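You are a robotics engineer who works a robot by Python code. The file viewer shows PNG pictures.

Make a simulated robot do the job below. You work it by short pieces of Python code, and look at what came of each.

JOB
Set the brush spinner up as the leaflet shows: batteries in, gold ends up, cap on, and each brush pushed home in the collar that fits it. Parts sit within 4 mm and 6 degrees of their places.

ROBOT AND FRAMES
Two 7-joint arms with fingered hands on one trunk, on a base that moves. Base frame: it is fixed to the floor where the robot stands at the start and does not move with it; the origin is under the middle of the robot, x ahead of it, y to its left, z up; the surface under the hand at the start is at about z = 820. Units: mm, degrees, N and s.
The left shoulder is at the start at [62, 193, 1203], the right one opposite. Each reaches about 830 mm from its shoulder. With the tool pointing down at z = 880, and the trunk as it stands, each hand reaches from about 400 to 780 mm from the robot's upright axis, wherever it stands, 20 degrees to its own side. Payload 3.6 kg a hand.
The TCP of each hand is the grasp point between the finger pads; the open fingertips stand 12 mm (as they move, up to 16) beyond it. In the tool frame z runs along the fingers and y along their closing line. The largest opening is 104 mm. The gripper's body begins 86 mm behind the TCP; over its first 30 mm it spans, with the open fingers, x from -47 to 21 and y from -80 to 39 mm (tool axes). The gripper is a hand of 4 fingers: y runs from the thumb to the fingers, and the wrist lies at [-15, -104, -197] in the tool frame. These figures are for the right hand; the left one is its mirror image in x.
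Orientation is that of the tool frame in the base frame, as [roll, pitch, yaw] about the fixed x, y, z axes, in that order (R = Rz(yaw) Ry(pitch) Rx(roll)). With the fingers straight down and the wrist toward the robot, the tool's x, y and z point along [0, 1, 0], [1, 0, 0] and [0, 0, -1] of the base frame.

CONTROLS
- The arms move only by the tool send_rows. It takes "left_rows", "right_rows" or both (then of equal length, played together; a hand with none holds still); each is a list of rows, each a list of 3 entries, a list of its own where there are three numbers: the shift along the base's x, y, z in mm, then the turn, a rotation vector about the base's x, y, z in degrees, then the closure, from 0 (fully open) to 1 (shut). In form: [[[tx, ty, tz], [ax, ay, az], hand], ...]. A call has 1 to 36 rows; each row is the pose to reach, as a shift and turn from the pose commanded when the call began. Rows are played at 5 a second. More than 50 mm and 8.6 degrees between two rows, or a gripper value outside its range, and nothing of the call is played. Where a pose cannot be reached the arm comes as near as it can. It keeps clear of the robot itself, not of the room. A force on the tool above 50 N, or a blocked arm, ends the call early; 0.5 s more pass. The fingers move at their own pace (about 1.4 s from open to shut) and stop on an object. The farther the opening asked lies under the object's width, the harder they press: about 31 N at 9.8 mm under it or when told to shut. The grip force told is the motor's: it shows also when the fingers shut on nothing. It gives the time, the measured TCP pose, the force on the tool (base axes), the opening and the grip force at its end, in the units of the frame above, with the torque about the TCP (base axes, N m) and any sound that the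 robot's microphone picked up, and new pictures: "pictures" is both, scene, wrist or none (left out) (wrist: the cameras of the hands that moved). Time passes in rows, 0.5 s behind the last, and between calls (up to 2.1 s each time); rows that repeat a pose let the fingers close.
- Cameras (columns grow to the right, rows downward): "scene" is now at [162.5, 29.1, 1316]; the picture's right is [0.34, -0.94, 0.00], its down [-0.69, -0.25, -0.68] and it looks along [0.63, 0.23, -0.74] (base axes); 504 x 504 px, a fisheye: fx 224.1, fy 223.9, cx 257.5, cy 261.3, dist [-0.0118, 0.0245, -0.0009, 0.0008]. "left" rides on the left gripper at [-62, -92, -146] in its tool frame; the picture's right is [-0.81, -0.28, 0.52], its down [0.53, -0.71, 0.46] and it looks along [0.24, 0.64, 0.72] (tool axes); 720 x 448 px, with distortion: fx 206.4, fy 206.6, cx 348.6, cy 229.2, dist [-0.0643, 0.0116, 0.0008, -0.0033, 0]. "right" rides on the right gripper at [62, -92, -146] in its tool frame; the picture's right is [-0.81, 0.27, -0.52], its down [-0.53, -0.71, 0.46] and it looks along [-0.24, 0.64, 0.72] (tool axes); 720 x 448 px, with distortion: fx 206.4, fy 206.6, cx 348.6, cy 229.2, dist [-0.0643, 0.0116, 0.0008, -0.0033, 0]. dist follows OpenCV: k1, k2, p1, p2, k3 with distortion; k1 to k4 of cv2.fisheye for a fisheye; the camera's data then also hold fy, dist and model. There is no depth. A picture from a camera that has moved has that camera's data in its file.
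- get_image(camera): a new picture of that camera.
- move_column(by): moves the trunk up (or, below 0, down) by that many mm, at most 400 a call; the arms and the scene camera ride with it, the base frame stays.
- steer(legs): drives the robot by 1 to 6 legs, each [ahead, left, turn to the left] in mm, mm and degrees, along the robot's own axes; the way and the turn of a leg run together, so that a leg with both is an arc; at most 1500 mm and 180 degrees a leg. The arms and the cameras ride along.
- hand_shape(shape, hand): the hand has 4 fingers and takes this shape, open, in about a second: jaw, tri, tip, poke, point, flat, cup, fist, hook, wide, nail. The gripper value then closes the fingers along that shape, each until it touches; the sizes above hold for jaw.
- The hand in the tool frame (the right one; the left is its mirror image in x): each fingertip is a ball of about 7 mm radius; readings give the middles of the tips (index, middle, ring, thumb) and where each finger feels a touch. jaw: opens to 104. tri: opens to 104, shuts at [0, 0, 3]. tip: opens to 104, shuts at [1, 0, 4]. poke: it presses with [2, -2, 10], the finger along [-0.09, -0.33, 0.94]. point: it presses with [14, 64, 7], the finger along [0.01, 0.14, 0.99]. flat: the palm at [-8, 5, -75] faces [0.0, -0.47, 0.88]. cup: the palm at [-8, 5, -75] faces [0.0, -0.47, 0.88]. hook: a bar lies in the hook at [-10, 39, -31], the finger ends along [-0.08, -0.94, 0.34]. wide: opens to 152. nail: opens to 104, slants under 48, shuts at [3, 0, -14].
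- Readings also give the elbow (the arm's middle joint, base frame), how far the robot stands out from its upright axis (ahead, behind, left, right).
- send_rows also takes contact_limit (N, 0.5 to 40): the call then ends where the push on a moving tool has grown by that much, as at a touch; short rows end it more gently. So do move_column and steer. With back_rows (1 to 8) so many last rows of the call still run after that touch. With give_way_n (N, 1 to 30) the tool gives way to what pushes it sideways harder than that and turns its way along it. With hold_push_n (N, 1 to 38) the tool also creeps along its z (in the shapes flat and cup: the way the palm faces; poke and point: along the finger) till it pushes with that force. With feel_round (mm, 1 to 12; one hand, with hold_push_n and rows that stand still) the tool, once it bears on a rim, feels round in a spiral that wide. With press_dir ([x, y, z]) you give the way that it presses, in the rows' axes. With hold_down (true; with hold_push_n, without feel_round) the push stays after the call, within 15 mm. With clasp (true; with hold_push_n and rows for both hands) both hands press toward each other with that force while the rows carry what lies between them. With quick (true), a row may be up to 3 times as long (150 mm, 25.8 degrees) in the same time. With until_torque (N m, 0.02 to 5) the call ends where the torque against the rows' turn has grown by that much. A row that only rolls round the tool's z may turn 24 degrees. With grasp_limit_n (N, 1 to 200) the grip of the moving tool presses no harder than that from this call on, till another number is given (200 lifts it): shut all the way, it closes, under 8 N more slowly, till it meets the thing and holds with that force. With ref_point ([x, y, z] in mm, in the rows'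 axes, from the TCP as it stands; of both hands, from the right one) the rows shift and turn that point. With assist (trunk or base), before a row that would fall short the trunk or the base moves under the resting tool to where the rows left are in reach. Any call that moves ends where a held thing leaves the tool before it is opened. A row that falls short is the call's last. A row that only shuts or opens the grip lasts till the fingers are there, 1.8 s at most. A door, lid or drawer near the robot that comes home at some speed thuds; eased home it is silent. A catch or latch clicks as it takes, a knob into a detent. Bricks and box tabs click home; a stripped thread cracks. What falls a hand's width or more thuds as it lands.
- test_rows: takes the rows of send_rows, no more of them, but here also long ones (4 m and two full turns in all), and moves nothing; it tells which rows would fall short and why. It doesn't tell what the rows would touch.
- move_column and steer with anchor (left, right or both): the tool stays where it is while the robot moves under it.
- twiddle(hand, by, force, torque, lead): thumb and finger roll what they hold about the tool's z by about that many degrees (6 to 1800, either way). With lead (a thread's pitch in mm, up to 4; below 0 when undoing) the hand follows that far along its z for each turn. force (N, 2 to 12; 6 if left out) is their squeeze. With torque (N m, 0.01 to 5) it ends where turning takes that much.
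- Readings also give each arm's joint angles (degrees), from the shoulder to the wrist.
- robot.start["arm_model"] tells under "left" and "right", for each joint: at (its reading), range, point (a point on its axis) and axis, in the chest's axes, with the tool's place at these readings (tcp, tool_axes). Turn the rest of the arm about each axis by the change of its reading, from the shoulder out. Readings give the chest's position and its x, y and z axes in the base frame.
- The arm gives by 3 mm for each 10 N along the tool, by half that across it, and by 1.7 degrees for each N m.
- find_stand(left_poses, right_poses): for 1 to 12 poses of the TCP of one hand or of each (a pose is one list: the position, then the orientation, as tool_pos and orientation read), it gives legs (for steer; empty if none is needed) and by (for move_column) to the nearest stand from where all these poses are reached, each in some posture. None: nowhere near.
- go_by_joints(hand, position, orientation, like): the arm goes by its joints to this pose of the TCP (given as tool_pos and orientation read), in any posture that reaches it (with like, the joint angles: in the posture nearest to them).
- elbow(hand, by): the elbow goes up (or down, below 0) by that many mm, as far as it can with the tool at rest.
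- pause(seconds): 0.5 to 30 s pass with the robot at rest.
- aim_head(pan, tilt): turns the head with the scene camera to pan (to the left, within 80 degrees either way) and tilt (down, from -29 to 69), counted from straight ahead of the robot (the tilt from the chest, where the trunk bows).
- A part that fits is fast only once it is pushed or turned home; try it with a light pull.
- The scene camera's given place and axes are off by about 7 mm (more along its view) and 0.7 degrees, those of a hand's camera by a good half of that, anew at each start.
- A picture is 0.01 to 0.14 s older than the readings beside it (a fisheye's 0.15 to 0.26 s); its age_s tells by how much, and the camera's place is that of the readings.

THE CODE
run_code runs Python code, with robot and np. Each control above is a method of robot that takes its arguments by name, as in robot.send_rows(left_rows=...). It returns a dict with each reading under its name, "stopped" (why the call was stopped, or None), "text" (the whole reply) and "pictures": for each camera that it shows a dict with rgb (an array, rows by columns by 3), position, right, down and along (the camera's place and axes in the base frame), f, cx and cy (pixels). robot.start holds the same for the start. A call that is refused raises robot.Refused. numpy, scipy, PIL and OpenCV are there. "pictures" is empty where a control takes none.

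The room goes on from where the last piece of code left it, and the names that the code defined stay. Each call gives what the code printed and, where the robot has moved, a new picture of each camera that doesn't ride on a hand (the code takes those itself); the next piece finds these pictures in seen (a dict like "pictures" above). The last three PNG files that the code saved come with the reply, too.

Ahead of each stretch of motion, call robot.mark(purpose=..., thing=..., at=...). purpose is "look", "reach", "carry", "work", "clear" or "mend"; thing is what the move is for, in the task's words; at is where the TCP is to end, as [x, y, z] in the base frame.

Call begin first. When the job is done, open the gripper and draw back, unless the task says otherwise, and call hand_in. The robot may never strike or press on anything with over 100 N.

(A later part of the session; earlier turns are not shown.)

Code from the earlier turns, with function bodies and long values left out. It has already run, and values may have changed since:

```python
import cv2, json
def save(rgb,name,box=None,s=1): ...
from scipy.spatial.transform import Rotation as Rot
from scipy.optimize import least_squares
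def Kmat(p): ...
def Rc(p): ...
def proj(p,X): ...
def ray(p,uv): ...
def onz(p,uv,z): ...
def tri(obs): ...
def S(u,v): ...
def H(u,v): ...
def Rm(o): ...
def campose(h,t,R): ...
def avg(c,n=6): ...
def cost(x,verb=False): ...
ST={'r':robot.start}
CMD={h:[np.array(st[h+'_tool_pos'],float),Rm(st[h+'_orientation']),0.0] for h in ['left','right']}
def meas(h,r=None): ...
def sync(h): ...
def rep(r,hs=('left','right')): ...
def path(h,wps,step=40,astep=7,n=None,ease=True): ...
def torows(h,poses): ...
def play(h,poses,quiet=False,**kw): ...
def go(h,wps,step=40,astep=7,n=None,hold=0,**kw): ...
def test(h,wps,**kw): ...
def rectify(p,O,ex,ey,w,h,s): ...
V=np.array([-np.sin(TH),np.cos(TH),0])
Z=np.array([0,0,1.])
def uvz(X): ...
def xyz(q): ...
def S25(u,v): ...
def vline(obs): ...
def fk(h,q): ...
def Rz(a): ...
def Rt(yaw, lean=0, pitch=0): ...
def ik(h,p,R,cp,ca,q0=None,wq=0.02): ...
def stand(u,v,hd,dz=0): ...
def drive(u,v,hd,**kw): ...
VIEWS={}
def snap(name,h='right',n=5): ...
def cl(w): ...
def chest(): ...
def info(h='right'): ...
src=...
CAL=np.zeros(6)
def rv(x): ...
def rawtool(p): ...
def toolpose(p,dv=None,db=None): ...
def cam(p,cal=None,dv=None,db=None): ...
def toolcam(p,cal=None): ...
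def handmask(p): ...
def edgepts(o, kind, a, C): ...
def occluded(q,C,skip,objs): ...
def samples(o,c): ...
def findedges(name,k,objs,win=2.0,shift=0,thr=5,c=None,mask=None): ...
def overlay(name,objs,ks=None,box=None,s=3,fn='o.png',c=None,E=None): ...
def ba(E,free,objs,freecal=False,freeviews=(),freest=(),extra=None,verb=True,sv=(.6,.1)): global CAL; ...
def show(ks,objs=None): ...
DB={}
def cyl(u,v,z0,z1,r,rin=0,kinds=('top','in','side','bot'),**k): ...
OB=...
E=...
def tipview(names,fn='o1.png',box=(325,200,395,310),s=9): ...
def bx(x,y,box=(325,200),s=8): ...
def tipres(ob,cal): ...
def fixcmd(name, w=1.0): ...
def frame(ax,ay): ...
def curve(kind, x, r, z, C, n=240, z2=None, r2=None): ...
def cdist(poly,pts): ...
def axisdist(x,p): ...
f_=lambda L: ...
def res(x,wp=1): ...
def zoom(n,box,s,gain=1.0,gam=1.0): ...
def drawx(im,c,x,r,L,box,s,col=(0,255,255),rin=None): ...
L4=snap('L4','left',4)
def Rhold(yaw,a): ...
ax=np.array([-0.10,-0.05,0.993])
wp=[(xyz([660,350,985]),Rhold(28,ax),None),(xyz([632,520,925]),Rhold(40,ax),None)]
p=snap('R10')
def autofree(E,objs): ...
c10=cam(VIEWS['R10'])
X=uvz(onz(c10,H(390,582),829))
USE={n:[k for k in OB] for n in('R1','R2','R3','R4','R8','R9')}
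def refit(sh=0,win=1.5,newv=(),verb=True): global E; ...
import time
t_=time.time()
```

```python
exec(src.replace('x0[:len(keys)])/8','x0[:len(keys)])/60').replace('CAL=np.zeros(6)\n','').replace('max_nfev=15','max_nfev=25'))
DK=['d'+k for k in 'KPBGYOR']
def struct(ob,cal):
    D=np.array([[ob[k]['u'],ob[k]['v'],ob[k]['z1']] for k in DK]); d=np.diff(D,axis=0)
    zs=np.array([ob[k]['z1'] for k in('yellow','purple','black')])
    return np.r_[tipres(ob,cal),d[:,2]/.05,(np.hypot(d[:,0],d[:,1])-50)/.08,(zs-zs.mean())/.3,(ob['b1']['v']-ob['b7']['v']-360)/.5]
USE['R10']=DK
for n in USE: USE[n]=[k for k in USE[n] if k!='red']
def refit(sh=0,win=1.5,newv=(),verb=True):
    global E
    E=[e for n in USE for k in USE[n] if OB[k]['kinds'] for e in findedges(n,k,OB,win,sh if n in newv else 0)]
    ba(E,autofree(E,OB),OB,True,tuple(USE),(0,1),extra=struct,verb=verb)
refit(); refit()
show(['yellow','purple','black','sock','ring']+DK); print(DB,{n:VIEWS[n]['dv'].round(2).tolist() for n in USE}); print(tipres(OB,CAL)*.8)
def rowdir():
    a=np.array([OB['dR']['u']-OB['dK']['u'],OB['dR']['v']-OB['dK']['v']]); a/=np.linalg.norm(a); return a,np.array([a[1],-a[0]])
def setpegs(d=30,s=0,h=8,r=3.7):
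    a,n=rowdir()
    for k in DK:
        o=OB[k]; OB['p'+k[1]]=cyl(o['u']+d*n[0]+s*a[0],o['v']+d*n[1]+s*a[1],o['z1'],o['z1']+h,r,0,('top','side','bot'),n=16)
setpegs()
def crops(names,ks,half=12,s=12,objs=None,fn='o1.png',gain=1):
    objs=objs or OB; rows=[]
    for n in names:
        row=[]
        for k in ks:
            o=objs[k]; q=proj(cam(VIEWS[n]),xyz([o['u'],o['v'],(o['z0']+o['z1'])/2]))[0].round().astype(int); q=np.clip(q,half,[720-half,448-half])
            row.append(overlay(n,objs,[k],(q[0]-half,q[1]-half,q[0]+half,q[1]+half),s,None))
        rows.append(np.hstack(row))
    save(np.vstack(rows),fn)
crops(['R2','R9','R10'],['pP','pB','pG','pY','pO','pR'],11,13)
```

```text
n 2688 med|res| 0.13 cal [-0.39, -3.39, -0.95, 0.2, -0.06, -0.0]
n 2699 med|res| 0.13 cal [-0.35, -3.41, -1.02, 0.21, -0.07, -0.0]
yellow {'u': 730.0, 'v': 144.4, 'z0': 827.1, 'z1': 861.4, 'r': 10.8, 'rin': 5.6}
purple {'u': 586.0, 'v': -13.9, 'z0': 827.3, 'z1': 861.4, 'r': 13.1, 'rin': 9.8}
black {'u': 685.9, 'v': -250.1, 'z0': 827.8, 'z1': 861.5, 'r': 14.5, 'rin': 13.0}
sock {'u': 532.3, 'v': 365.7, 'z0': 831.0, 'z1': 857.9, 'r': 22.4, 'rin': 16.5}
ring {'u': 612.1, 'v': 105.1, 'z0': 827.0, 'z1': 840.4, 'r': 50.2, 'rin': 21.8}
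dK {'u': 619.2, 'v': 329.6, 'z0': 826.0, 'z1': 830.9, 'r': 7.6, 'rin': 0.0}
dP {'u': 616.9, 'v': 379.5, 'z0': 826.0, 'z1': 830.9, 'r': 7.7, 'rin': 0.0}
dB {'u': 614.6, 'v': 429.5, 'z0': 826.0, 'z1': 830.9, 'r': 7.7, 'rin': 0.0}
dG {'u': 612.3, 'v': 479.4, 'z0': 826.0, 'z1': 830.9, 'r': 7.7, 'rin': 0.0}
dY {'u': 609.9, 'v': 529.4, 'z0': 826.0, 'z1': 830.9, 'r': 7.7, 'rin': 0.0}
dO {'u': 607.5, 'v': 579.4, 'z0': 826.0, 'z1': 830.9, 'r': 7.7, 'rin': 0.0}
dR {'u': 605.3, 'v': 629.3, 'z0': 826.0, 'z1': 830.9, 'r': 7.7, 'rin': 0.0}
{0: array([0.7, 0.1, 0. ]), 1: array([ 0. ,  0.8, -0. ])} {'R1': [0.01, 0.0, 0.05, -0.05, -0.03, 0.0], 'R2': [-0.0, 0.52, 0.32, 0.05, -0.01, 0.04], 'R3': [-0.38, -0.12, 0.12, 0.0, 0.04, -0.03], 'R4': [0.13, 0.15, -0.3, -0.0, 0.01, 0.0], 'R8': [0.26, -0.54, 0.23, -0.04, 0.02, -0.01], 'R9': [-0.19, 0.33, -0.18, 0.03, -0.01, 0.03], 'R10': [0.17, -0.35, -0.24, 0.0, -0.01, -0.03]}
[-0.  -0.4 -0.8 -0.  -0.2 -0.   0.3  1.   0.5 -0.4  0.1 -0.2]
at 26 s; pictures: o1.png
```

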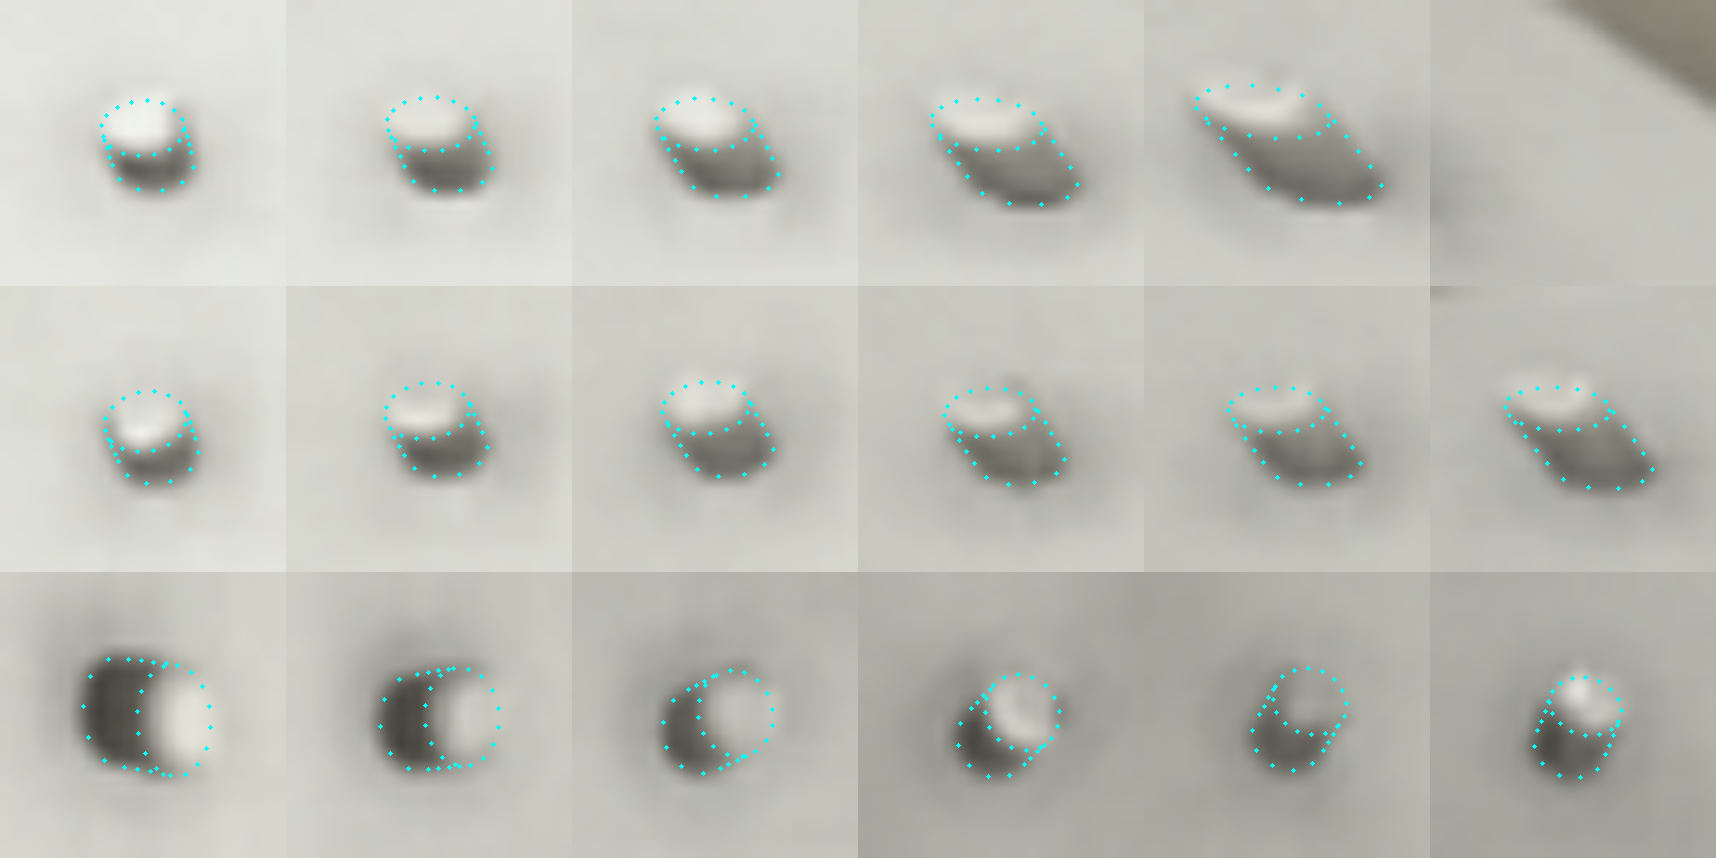

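```python
src3=r'''
def thumbmask(p):
    m=np.zeros((896,1440),np.uint8)
    poly=[(1440,355),(1350,335),(1180,355),(1130,382),(1060,405),(1000,380),(920,365),(840,340),(800,350),(785,375),(800,425),(770,445),(742,475),(726,505),(718,540),(709,570),(714,592),(750,612),(790,605),(850,545),(900,615),(970,660),(995,730),(1040,790),(1130,850),(1000,896),(1440,896)]
    cv2.fillPoly(m,[np.array(poly,np.int32)],1); c=toolcam(p)
    a=(proj(c,p['tips'][3])[0]*2).astype(int); cv2.line(m,(int(a[0]+2),int(a[1]-2)),(740,int(a[1]*.6+585*.4)),1,50)
    return cv2.resize(m,(720,448),interpolation=cv2.INTER_NEAREST)
def hcurve(spec,x,C,a):
    # spec: (kind,r,z[,z2,r2]); a: parameter
    kind,r,z=spec[:3]; F=frame(x[3],x[4]); ax=F[:,2]; T=np.array([x[0],x[1],3.5])+ax*x[2]
    d=C-T; d=d-ax*(d@ax); D=np.linalg.norm(d); d/=D; e=np.cross(ax,d)
    if kind in('c','near','far'): return T+ax*z+r*(np.outer(np.cos(a),d)+np.outer(np.sin(a),e))
    z2=spec[3]; r2=spec[4] if len(spec)>4 else r; c_=r/D
    return T+np.outer(z+(z2-z)*a,ax)+np.outer(r+(r2-r)*a,c_*d+np.sqrt(1-c_*c_)*e*(1 if kind=='l' else -1))
def hpar(spec):
    k=spec[0]
    return np.linspace(0,2*np.pi,36,endpoint=False) if k=='c' else np.linspace(-1.45,1.45,18) if k=='near' else np.pi+np.linspace(-1.45,1.45,18) if k=='far' else np.linspace(0.04,.96,max(8,int(abs(spec[3]-spec[2])/2)))
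def fithand(name,specs,x0,sig,shift=4,thr=5,verb=True,xinit=None,fn='h.png',box=None,mask=None,s=10,gain=1.3):
    p=VIEWS[name]; c=toolcam(p); C=c['position']; g=cv2.GaussianBlur(p['rgb'].astype(np.float32),(0,0),0.5); m=thumbmask(p) if mask is None else mask
    x0=np.array(x0,float); x=np.array(xinit if xinit is not None else x0,float)
    for it,win in enumerate((2.5,2,1.5,1.2)):
        L=[]
        for sp in specs:
            a=hpar(sp); uv=proj(c,hcurve(sp,x,C,a)); t=proj(c,hcurve(sp,x,C,a+1e-3))-uv; t/=np.linalg.norm(t,axis=1)[:,None]; L.append((sp,a,uv,np.c_[-t[:,1],t[:,0]]))
        uv=np.vstack([l[2] for l in L]); nn=np.vstack([l[3] for l in L]); idx=np.concatenate([[i]*len(l[1]) for i,l in enumerate(L)]); aa=np.concatenate([l[1] for l in L])
        def grad(y):
            f=lambda w:cv2.remap(g,w[...,0].astype(np.float32),w[...,1].astype(np.float32),cv2.INTER_CUBIC)
            yi=np.clip(y,0,[719,447]).round().astype(int)
            return np.linalg.norm(f(y+.5*nn[:,None])-f(y-.5*nn[:,None]),axis=-1)*(m[yi[...,1],yi[...,0]]==0)
        if it==0 and shift:
            sh=np.array([(i,j) for i in np.arange(-shift,shift+.1,.5) for j in np.arange(-shift,shift+.1,.5)])
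            uv=uv+sh[np.argmax(np.sqrt(grad(uv[:,None]+sh[None])).sum(0))]
        ss=np.arange(-win,win+.01,.125); G_=grad(uv[:,None]+ss[None,:,None]*nn[:,None]); j=np.argmax(G_*np.exp(-.5*(ss/win)**2),1); k=np.arange(len(j))
        for _ in range(6):
            lo=G_[k,np.maximum(j-1,0)]; hi=G_[k,np.minimum(j+1,len(ss)-1)]; cur=G_[k,j]; j=j+np.where((hi>cur)&(hi>=lo),1,np.where(lo>cur,-1,0))
        ok=(j>0)&(j<len(ss)-1)&(G_[k,j]>thr)&(G_.min(1)>0); obs=uv+ss[j][:,None]*nn
        def f(x):
            pr=np.vstack([proj(c,hcurve(sp,x,C,a)) for sp,a,_,_ in L]); r=((pr-obs)*nn).sum(1)[ok]/.6; f.r=r*.6
            return np.r_[np.sign(r)*np.sqrt(np.log1p(r*r))*.7,(x-x0)/sig]
        S_=least_squares(f,x); x=S_.x; f(x)
    if verb: print('in hand',np.round(x,2).tolist(),'sd',np.sqrt(np.diag(np.linalg.inv(S_.jac.T@S_.jac))).round(1),'n',ok.sum(),'med',np.median(abs(f.r)).round(2))
    if fn:
        allp=np.vstack([proj(c,hcurve(sp,x,C,hpar(sp))) for sp in specs])
        if box is None: box=tuple(int(v) for v in np.r_[np.maximum(allp.min(0)-14,0),np.minimum(allp.max(0)+14,[720,448])])
        s=min(s,int(900/max(box[2]-box[0],box[3]-box[1])) or 1); im=zoom(name,box,s,gain,.85); im0=im.copy()
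        for q,o in zip((allp-box[:2]+.5)*s-.5,ok): cv2.circle(im,(int(round(q[0])),int(round(q[1]))),2,(0,255,255) if o else (255,0,255),-1)
        save(np.hstack([im0,im]),fn)
    return x
def hpoint(x,z):
    ax=frame(x[3],x[4])[:,2]; return np.array([x[0],x[1],3.5])+ax*(x[2]+z),ax
def collarspec(r,rin,L=34): return [('c',r,0),('l',r,1,L),('r',r,1,L),('near',r,L)]
'''
exec(src3); setpegs(30,0,9,4)
for n in ('R8','R9','R10'):
    x=fithand(n,collarspec(10.8,4),[0,0.5,-18,3,-6],[1,1,10,5,5])
    fithand(n,collarspec(10.8,4),[0,0.5,-18,3,-6],[10,10,10,5,5],fn=None)
show(['pR'])
```

```text
in hand [-0.18, 0.51, -19.89, 2.06, -5.8] sd [0.3 0.9 1.3 1.3 0.6] n 44 med 0.12
in hand [-0.28, 0.71, -19.59, 2.21, -5.91] sd [0.8 2.5 3.3 1.3 0.7] n 43 med 0.15
in hand [-0.58, 0.34, -19.56, 0.67, -5.73] sd [0.3 0.9 1.3 1.2 0.6] n 45 med 0.14
in hand [-0.6, 0.18, -19.64, 0.87, -5.71] sd [0.7 2.1 2.9 1.2 0.7] n 45 med 0.15
in hand [-0.49, 0.27, -19.94, 2.08, -6.05] sd [0.3 0.9 1.3 1.4 0.7] n 43 med 0.18
in hand [-0.73, 0.92, -19.08, 1.94, -6.02] sd [0.9 2.7 3.4 1.5 0.7] n 42 med 0.12
pR {'u': 635.2, 'v': 630.7, 'z0': 830.9, 'z1': 839.9, 'r': 4.0, 'rin': 0.0}
at 26 s; pictures: h.png
```

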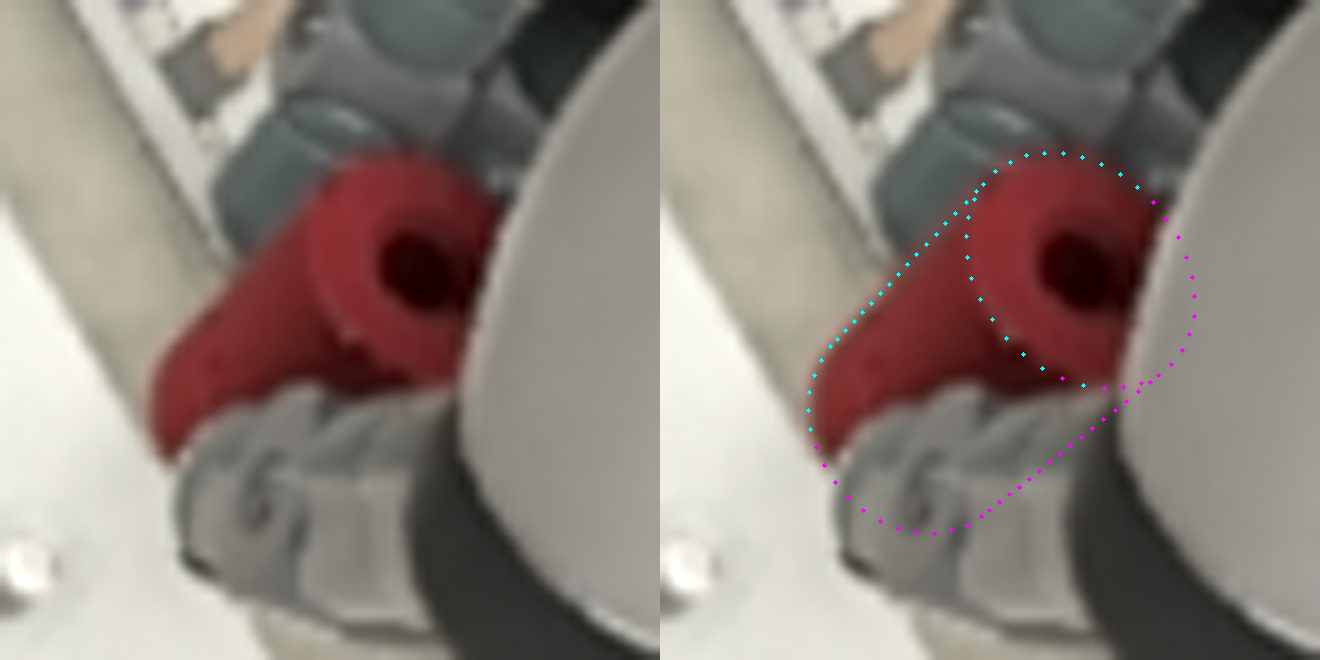

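```python
def localize(name,ks,sh=2,sv=(.7,.1)):
    for s_ in (sh,0):
        E_=[e for k in ks for e in findedges(name,k,OB,1.5,s_)]
        ba(E_,{},OB,False,(name,),verb=False,sv=sv)
    print('localized on',sorted(set(e[1] for e in E_)),np.round(VIEWS[name]['dv'],2).tolist())
def poseover(x,zb,target,yaw):
    b,ax=hpoint(x,zb); R=Rhold(yaw,ax); return xyz(target)-R@b,R
def where(name,x,zb):
    t,R=toolpose(VIEWS[name]); b,ax=hpoint(x,zb); return uvz(t+R@b),uvz(R@ax)
NV=[10]
def shot():
    NV[0]+=1; n='R%d'%NV[0]; p=snap(n); p['st']=2; return n
xh=np.array([-0.4,0.4,-19.8,1.7,-5.9]); fixcmd('R10')
pg=OB['pR']; t,R=poseover(xh,34,[pg['u'],pg['v'],847],45)
r=go('right',[(t+[0,0,22]-V*20,R,None),(t,R,None)],step=30); info()
n=shot(); localize(n,DK); x=fithand(n,collarspec(10.8,4),xh,[.7,.7,3,2,2]); print(n,where(n,x,34),pg['u'],pg['v'])
_=overlay(n,OB,DK+['pR','pO'],box=(200,200,420,400),s=5,fn='o1.png')
Lx=snap('L5','left',5); save(Lx['rgb'],'l.png',(385,150,465,230),12)
```

```text
offset [0.4 2.4 1.6] [-0.01, 0.16, 0.01]
t 27.4 stopped None []
  right [497.9, 743.0, 864.2] [178.4, -6.0, 146.6] F [0.0, -0.8, 0.6] T [0.02, -0.06, 0.0] w 13.6 g 12.7 elb [405.6, 346.0, 1053.9]
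tcp [633.8 631.  864.2] cmd [634.9 630.4 864.7] elbow [ 465.5  259.8 1053.9] q [83.4, -5.2, -63.2, 57.2, 34.4, -57.4, 31.0] tips [[8.8, 11.3, 4.5], [-8.3, 13.5, 4.6], [-24.3, -4.5, -66.3], [-0.1, -15.0, 3.1]] {'right_touch': [[6.0, 8.1, 4.6], [-6.8, 9.0, 3.0], None, [-0.6, -10.4, 3.8]]}
localized on ['dO', 'dR', 'dY'] [0.96, -0.44, -0.26, 0.02, -0.0, -0.02]
in hand [-0.64, 0.34, -19.63, 2.12, -6.56] sd [0.2 0.6 1.  1.2 0.6] n 43 med 0.14
R11 (array([635.2, 629.8, 846.7]), array([ 0., -0., -1.])) 635.2384982309 630.6948609485274
at 27 s; pictures: scene, h.png, o1.png, l.png
```

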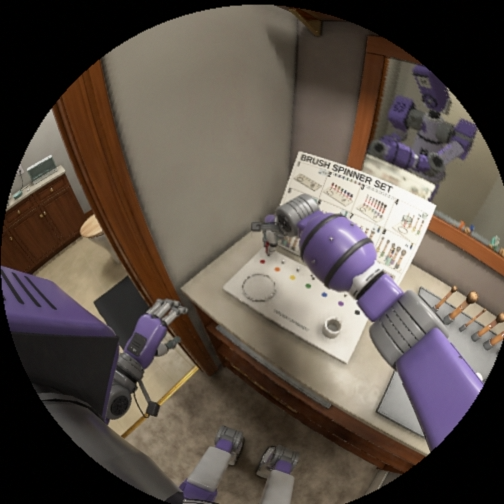

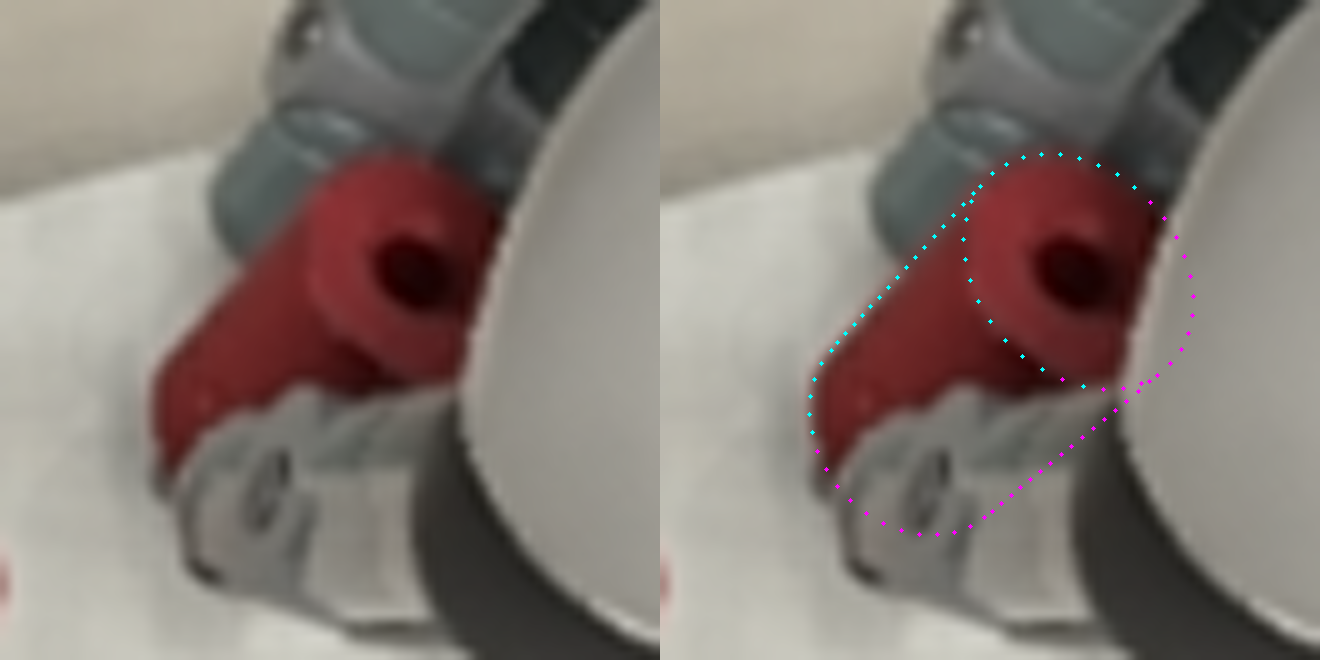

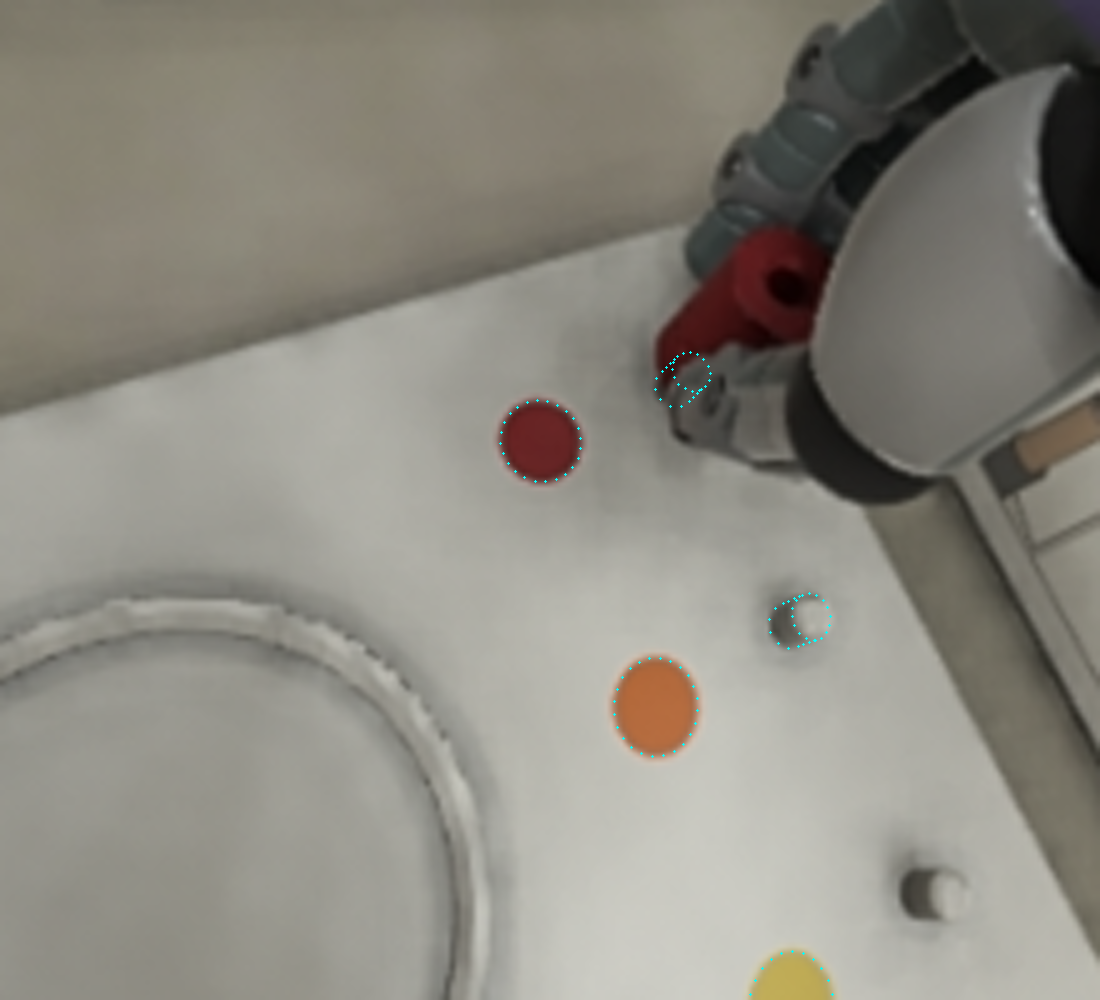

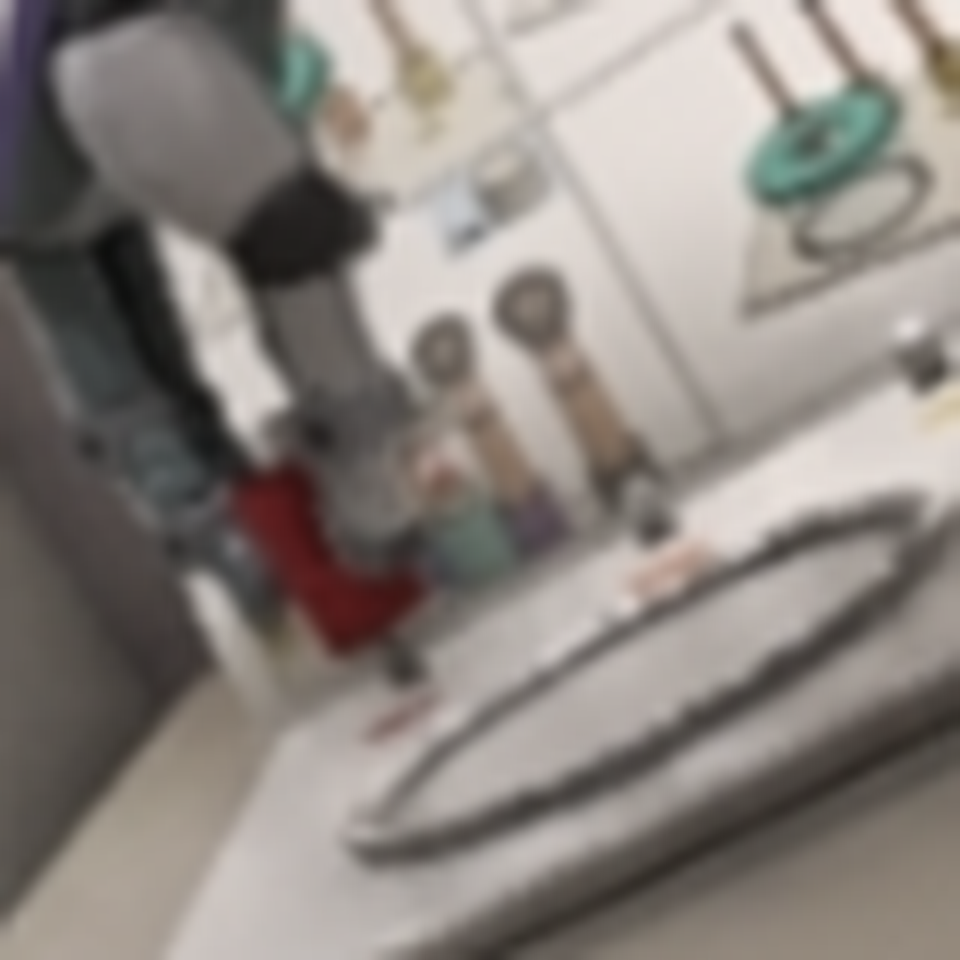

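```python
def corr(n,x,zb,o):
    w,_=where(n,x,zb); return xyz([o['u']-w[0],o['v']-w[1],0]),w[2]
def down(d,dz,lim,step=3,first=2.0,**kw):
    p0=CMD['right'][0]+d; R=CMD['right'][1]; c_=CMD['right'][2]
    zs=np.r_[first,np.arange(first+step,dz,step),dz] if dz>first else [dz]
    return play('right',[(p0-Z*z,R,c_) for z in zs],contact_limit=lim,**kw)
d,zb=corr(n,x,34,pg)
r=down(d,19,5); info(); print(r['text'][:300])
n=shot(); localize(n,DK); x=fithand(n,collarspec(10.8,4),xh,[.7,.7,3,2,2]); print(n,where(n,x,34),pg['u'],pg['v'])
Lx=snap('L6','left',5); save(Lx['rgb'],'l.png',(385,150,465,230),12)
```

```text
t 28.7 stopped stopped in row 4 (right hand): the force on the tool changed by as much as was asked; the commanded pose now lies on the row's line, as far along as the tool got []
  right [497.2, 742.3, 861.3] [178.3, -5.9, 146.6] F [-0.6, -0.6, 0.9] T [0.01, 0.05, 0.01] w 16.5 g 15.1 elb [408.7, 350.2, 1059.3]
tcp [633.  630.5 861.3] cmd [633.  630.5 861.3] elbow [ 469.4  263.3 1059.3] q [85.3, -4.6, -67.5, 56.5, 37.2, -55.4, 33.3] tips [[8.8, 11.3, 4.5], [-9.0, 14.0, 3.1], [-24.3, -4.5, -66.3], [1.3, -14.7, 1.5]] {'right_touch': [[5.6, 7.8, 2.8], [-7.8, 8.9, 2.9], None, [-1.2, -10.7, 3.0]]}
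clock: 28.7
left_tool_pos: [173.9, 682.5, 865.0]
left_orientation: [135.1, 0.2, 119.2]
left_ft_force: [0.3, -0.4, 0.5]
left_ft_torque: [-0.02, 0.0, -0.01]
left_width: 62.7
left_gripper_force: 0.0
left_shape: jaw
left_fingertips: [[-6.0, 37.4, 3.9], [11.3, 37.5, 4.5], [26.7, 38.7, -0.3], [0.2, -38.7,
localized on ['dO', 'dR', 'dY'] [0.64, 0.2, -0.94, 0.04, -0.0, -0.01]
in hand [-0.86, 0.3, -20.52, 2.36, -6.01] sd [0.3 0.6 1.  1.3 0.7] n 40 med 0.18
R12 (array([634.2, 630.8, 844.2]), array([-0., -0., -1.])) 635.2384982309 630.6948609485274
at 29 s; pictures: scene, h.png, l.png
```

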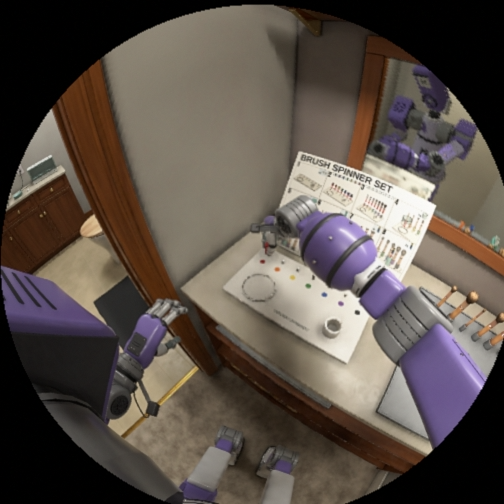

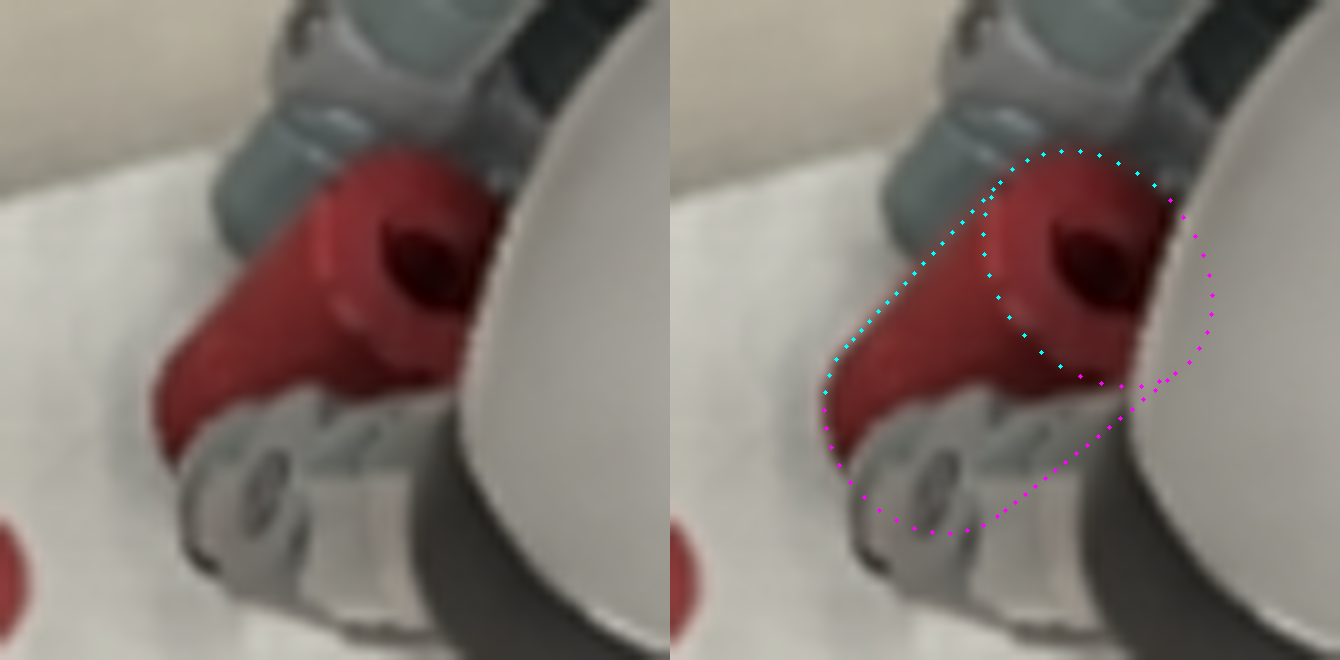

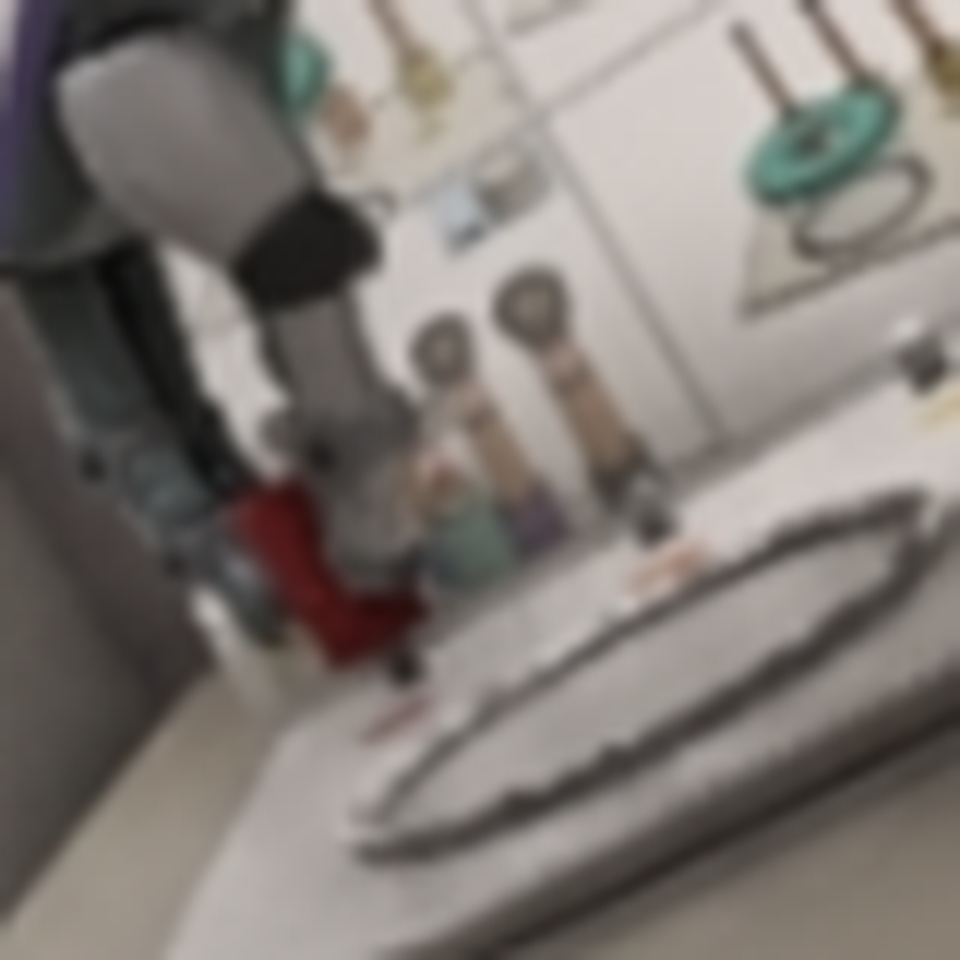

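```python
def press(N,feel=None,rows=6,**kw):
    c_=CMD['right'][2]; k=dict(hold_push_n=N,press_dir=[0,0,-1]); 
    if feel: k['feel_round']=feel
    r=robot.send_rows(right_rows=[[[0,0,0],[0,0,0],c_]]*rows,**k,**kw); rep(r,('right',)); sync('right'); 
    print([l for l in r['text'].split('\n') if not l.startswith(('left','right_','clock','trunk','robot','stands','chest','head','right j'))], r.get('right_mean force')); return r
robot.mark(purpose='work',thing='red collar onto its peg',at=list(CMD['right'][0]-Z*10))
r=press(10,3); info()
n=shot(); localize(n,DK); x=fithand(n,collarspec(10.8,4),xh,[.7,.7,3,2,2]); print(n,where(n,x,34),pg['u'],pg['v'])
Lx=snap('L7','left',5); save(Lx['rgb'],'l.png',(385,150,465,230),12)
```

```text
t 32.1 stopped stopped in row 6 (right hand): it sank and bears again, or is held from two sides; the commanded pose is now the measured one []
  right [496.8, 743.4, 850.7] [177.9, -6.0, 146.6] F [-1.6, -2.4, 3.1] T [-0.04, 0.05, -0.01] w 15.3 g 17.6 elb [407.9, 346.3, 1054.1]
['the right tool went since the first touch: [-0.9, -0.3, -9.5]', 'stopped in row 6 (right hand): it sank and bears again, or is held from two sides; the commanded pose is now the measured one'] [-1.25, -0.3, 4.31]
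tcp [632.8 631.6 850.7] cmd [632.8 631.6 850.7] elbow [ 467.8  259.7 1054.1] q [84.1, -4.7, -67.4, 55.8, 36.2, -54.0, 33.0] tips [[8.3, 11.3, 2.8], [-8.1, 12.9, 3.2], [-24.3, -4.5, -66.3], [0.5, -15.8, 2.2]] {'right_touch': [[6.6, 8.2, 2.5], [-7.9, 8.7, 2.8], None, [-1.3, -10.3, 2.6]], 'the right tool went since the first touch': [-0.9, -0.3, -9.5]}
localized on ['dO', 'dR', 'dY'] [0.46, -0.45, -0.5, 0.01, 0.0, 0.02]
in hand [-1.25, 0.14, -20.72, 1.5, -6.49] sd [0.3 0.6 1.  1.3 0.7] n 39 med 0.1
R13 (array([634.1, 630. , 834.3]), array([ 0.,  0., -1.])) 635.2384982309 630.6948609485274
at 32 s; pictures: scene, h.png, l.png
```

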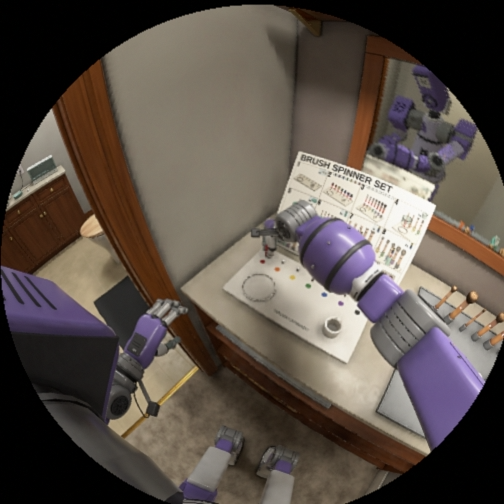

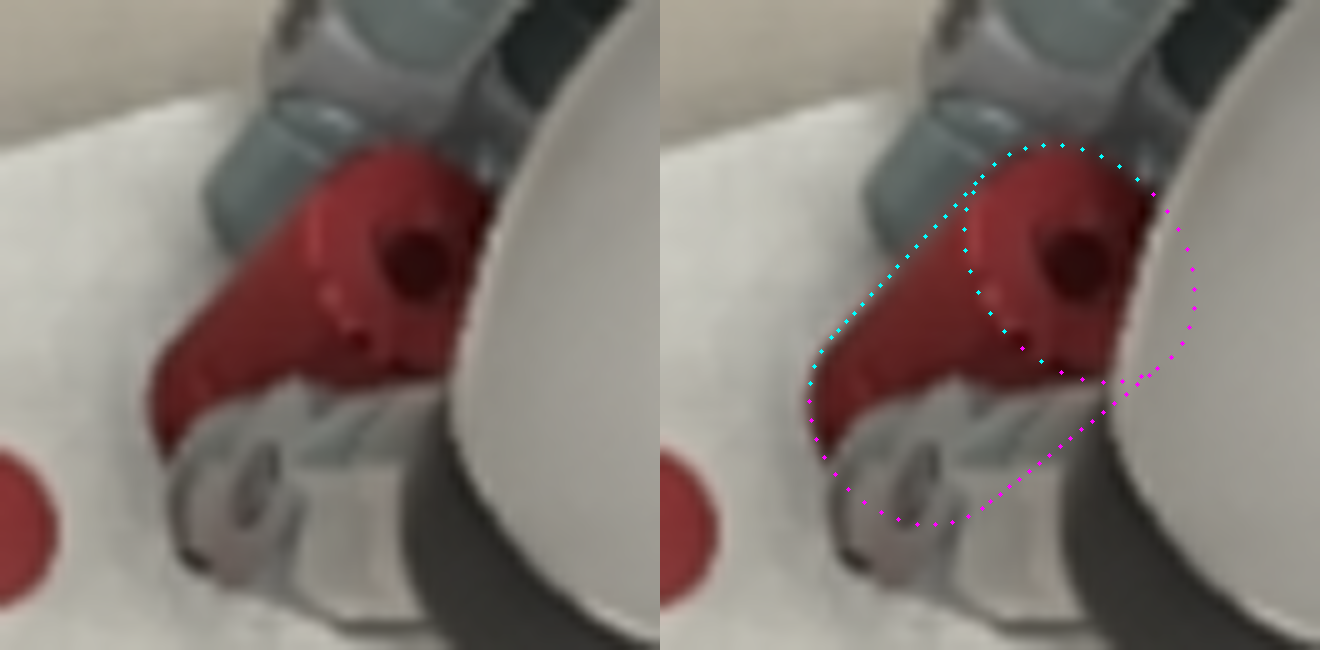

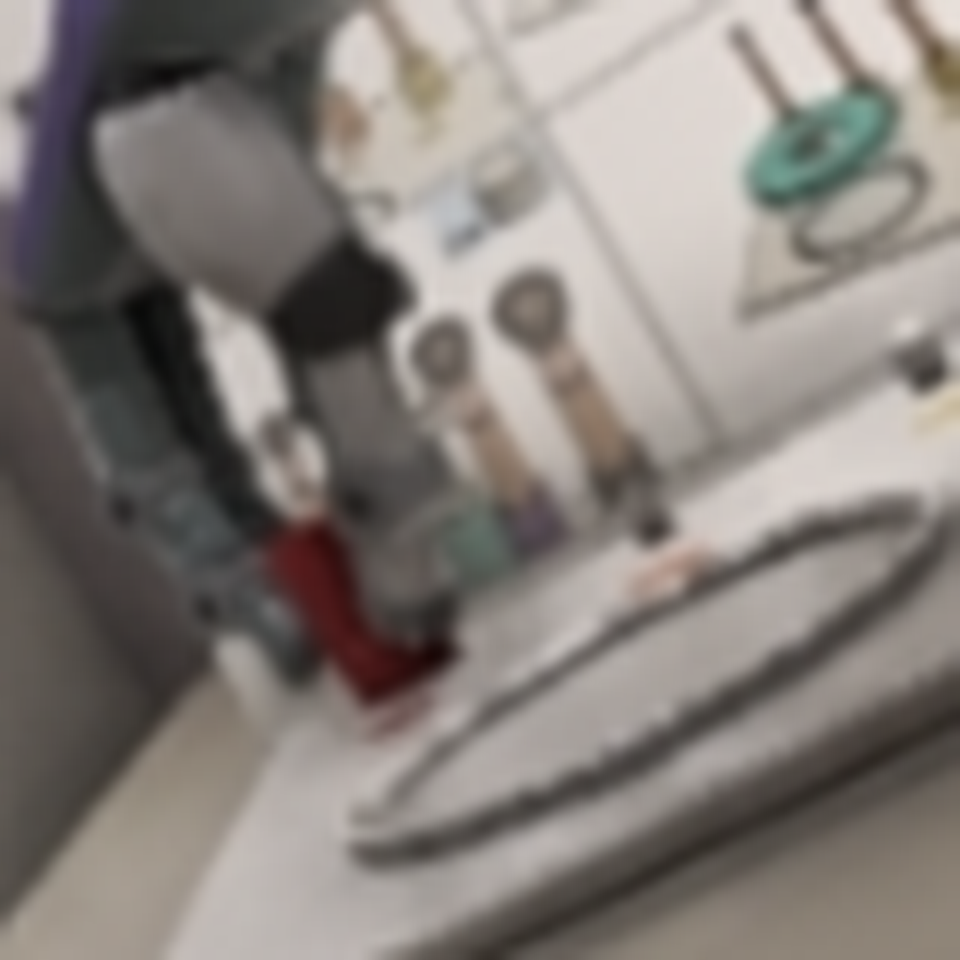

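```python
def rel(dz,n=2,hold=2,**kw):
    p0,R,c_=CMD['right']; ps=[(p0+Z*dz*(i+1)/n,R,c_) for i in range(n)]; r=play('right',ps+[ps[-1]]*hold,**kw); print('mean F',r.get('right_mean force')); return r
z0=ST['r']['right_tool_pos'][2]
r=rel(2.2,2,3); info()
n=shot(); localize(n,DK); x=fithand(n,collarspec(10.8,4),xh,[.7,.7,3,2,2]); print(n,where(n,x,34),pg['u'],pg['v'])
```

```text
t 33.2 stopped None []
  right [496.9, 743.5, 851.1] [178.1, -6.0, 146.8] F [-2.8, -0.9, 1.5] T [-0.05, 0.02, 0.01] w 15.3 g 17.4 elb [411.6, 346.0, 1060.6]
mean F [-2.78, -1.55, 0.8]
tcp [633.  631.7 851.1] cmd [632.8 631.6 852.9] elbow [ 471.4  258.6 1060.6] q [85.5, -4.2, -70.2, 55.6, 38.4, -53.0, 34.5] tips [[8.3, 11.3, 2.8], [-8.1, 12.9, 3.2], [-24.3, -4.5, -66.3], [0.5, -15.8, 2.2]] {'right_touch': [[5.4, 7.7, 3.2], [-7.9, 8.1, 3.4], None, [-1.1, -11.0, 3.0]]}
localized on ['dO', 'dR', 'dY'] [0.35, 0.3, -0.32, 0.03, 0.01, -0.03]
in hand [-1.18, 0.16, -20.0, 2.35, -5.82] sd [0.3 0.6 1.  1.3 0.6] n 41 med 0.15
R14 (array([634. , 630.2, 834. ]), array([-0., -0., -1.])) 635.2384982309 630.6948609485274
at 33 s; pictures: scene, h.png
```

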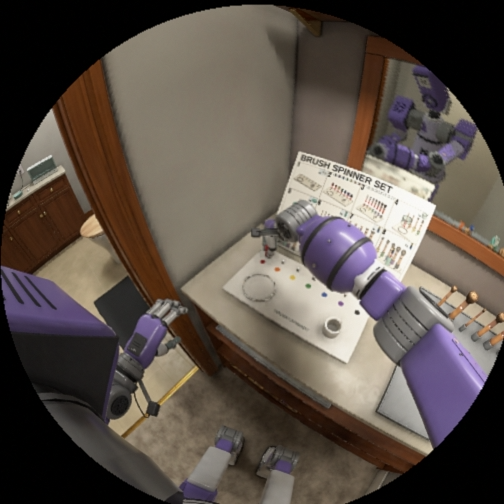

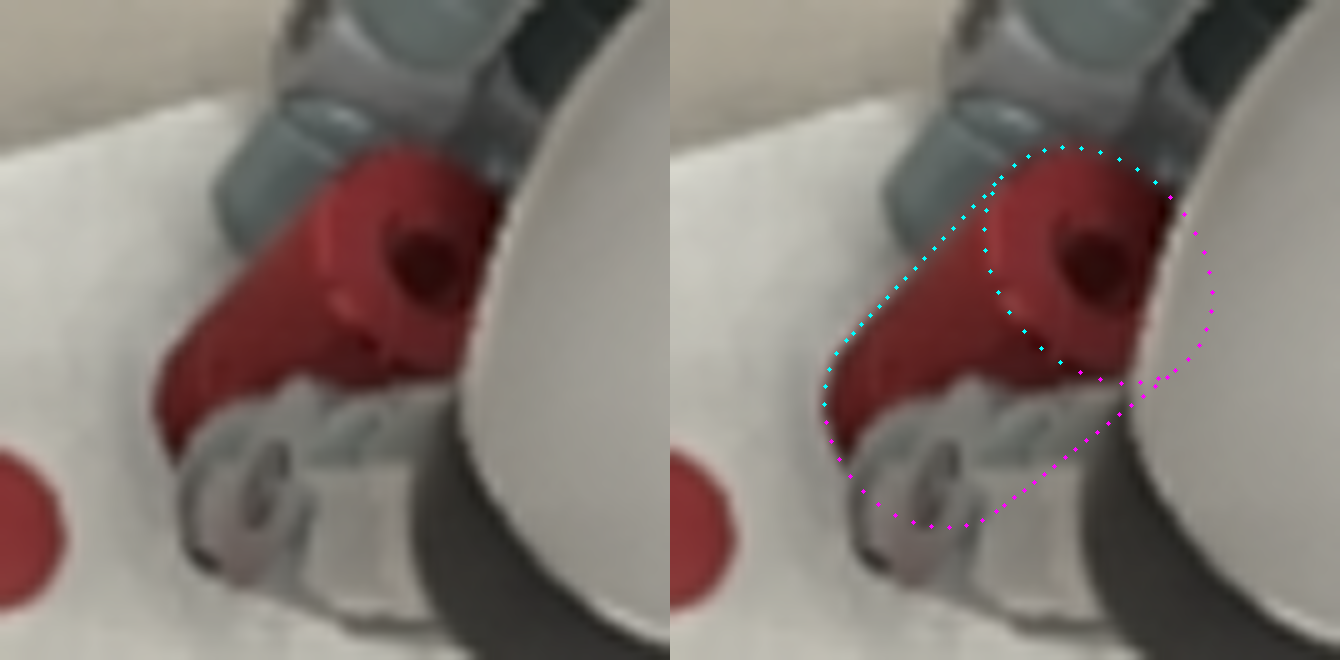

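```python
r=rel(2.5,2,3); info()
n=shot(); localize(n,DK); x=fithand(n,collarspec(10.8,4),xh,[.7,.7,3,2,2],fn=None); print(n,where(n,x,34),pg['u'],pg['v'])
Lx=snap('L8','left',5); save(np.hstack([zoom(k,(400,185,440,220),18) for k in('L7','L8')]),'l.png')
```

```text
t 34.3 stopped None []
  right [497.7, 742.3, 854.1] [177.8, -6.0, 146.8] F [-1.6, -0.5, -0.2] T [0.0, 0.01, 0.01] w 15.3 g 13.0 elb [417.9, 345.5, 1066.3]
mean F [-0.72, 0.07, -0.99]
tcp [633.5 630.4 854.1] cmd [632.8 631.6 855.4] elbow [ 477.5  256.9 1066.3] q [87.7, -3.2, -74.3, 56.5, 41.0, -51.9, 37.1] tips [[7.7, 12.1, 3.1], [-7.5, 14.0, 3.1], [-24.3, -4.5, -66.3], [0.5, -15.8, 2.2]] {'right_touch': [[6.4, 8.0, 3.6], [-6.5, 9.2, 2.3], None, [-0.4, -10.7, 3.0]]}
localized on ['dO', 'dR', 'dY'] [-0.18, -0.57, -0.13, 0.01, 0.01, -0.03]
in hand [-1.17, 0.07, -20.17, 1.98, -4.32] sd [0.3 0.6 1.  1.2 0.7] n 39 med 0.2
R15 (array([633.6, 630. , 836.7]), array([-0.,  0., -1.])) 635.2384982309 630.6948609485274
at 34 s; pictures: scene, l.png
```

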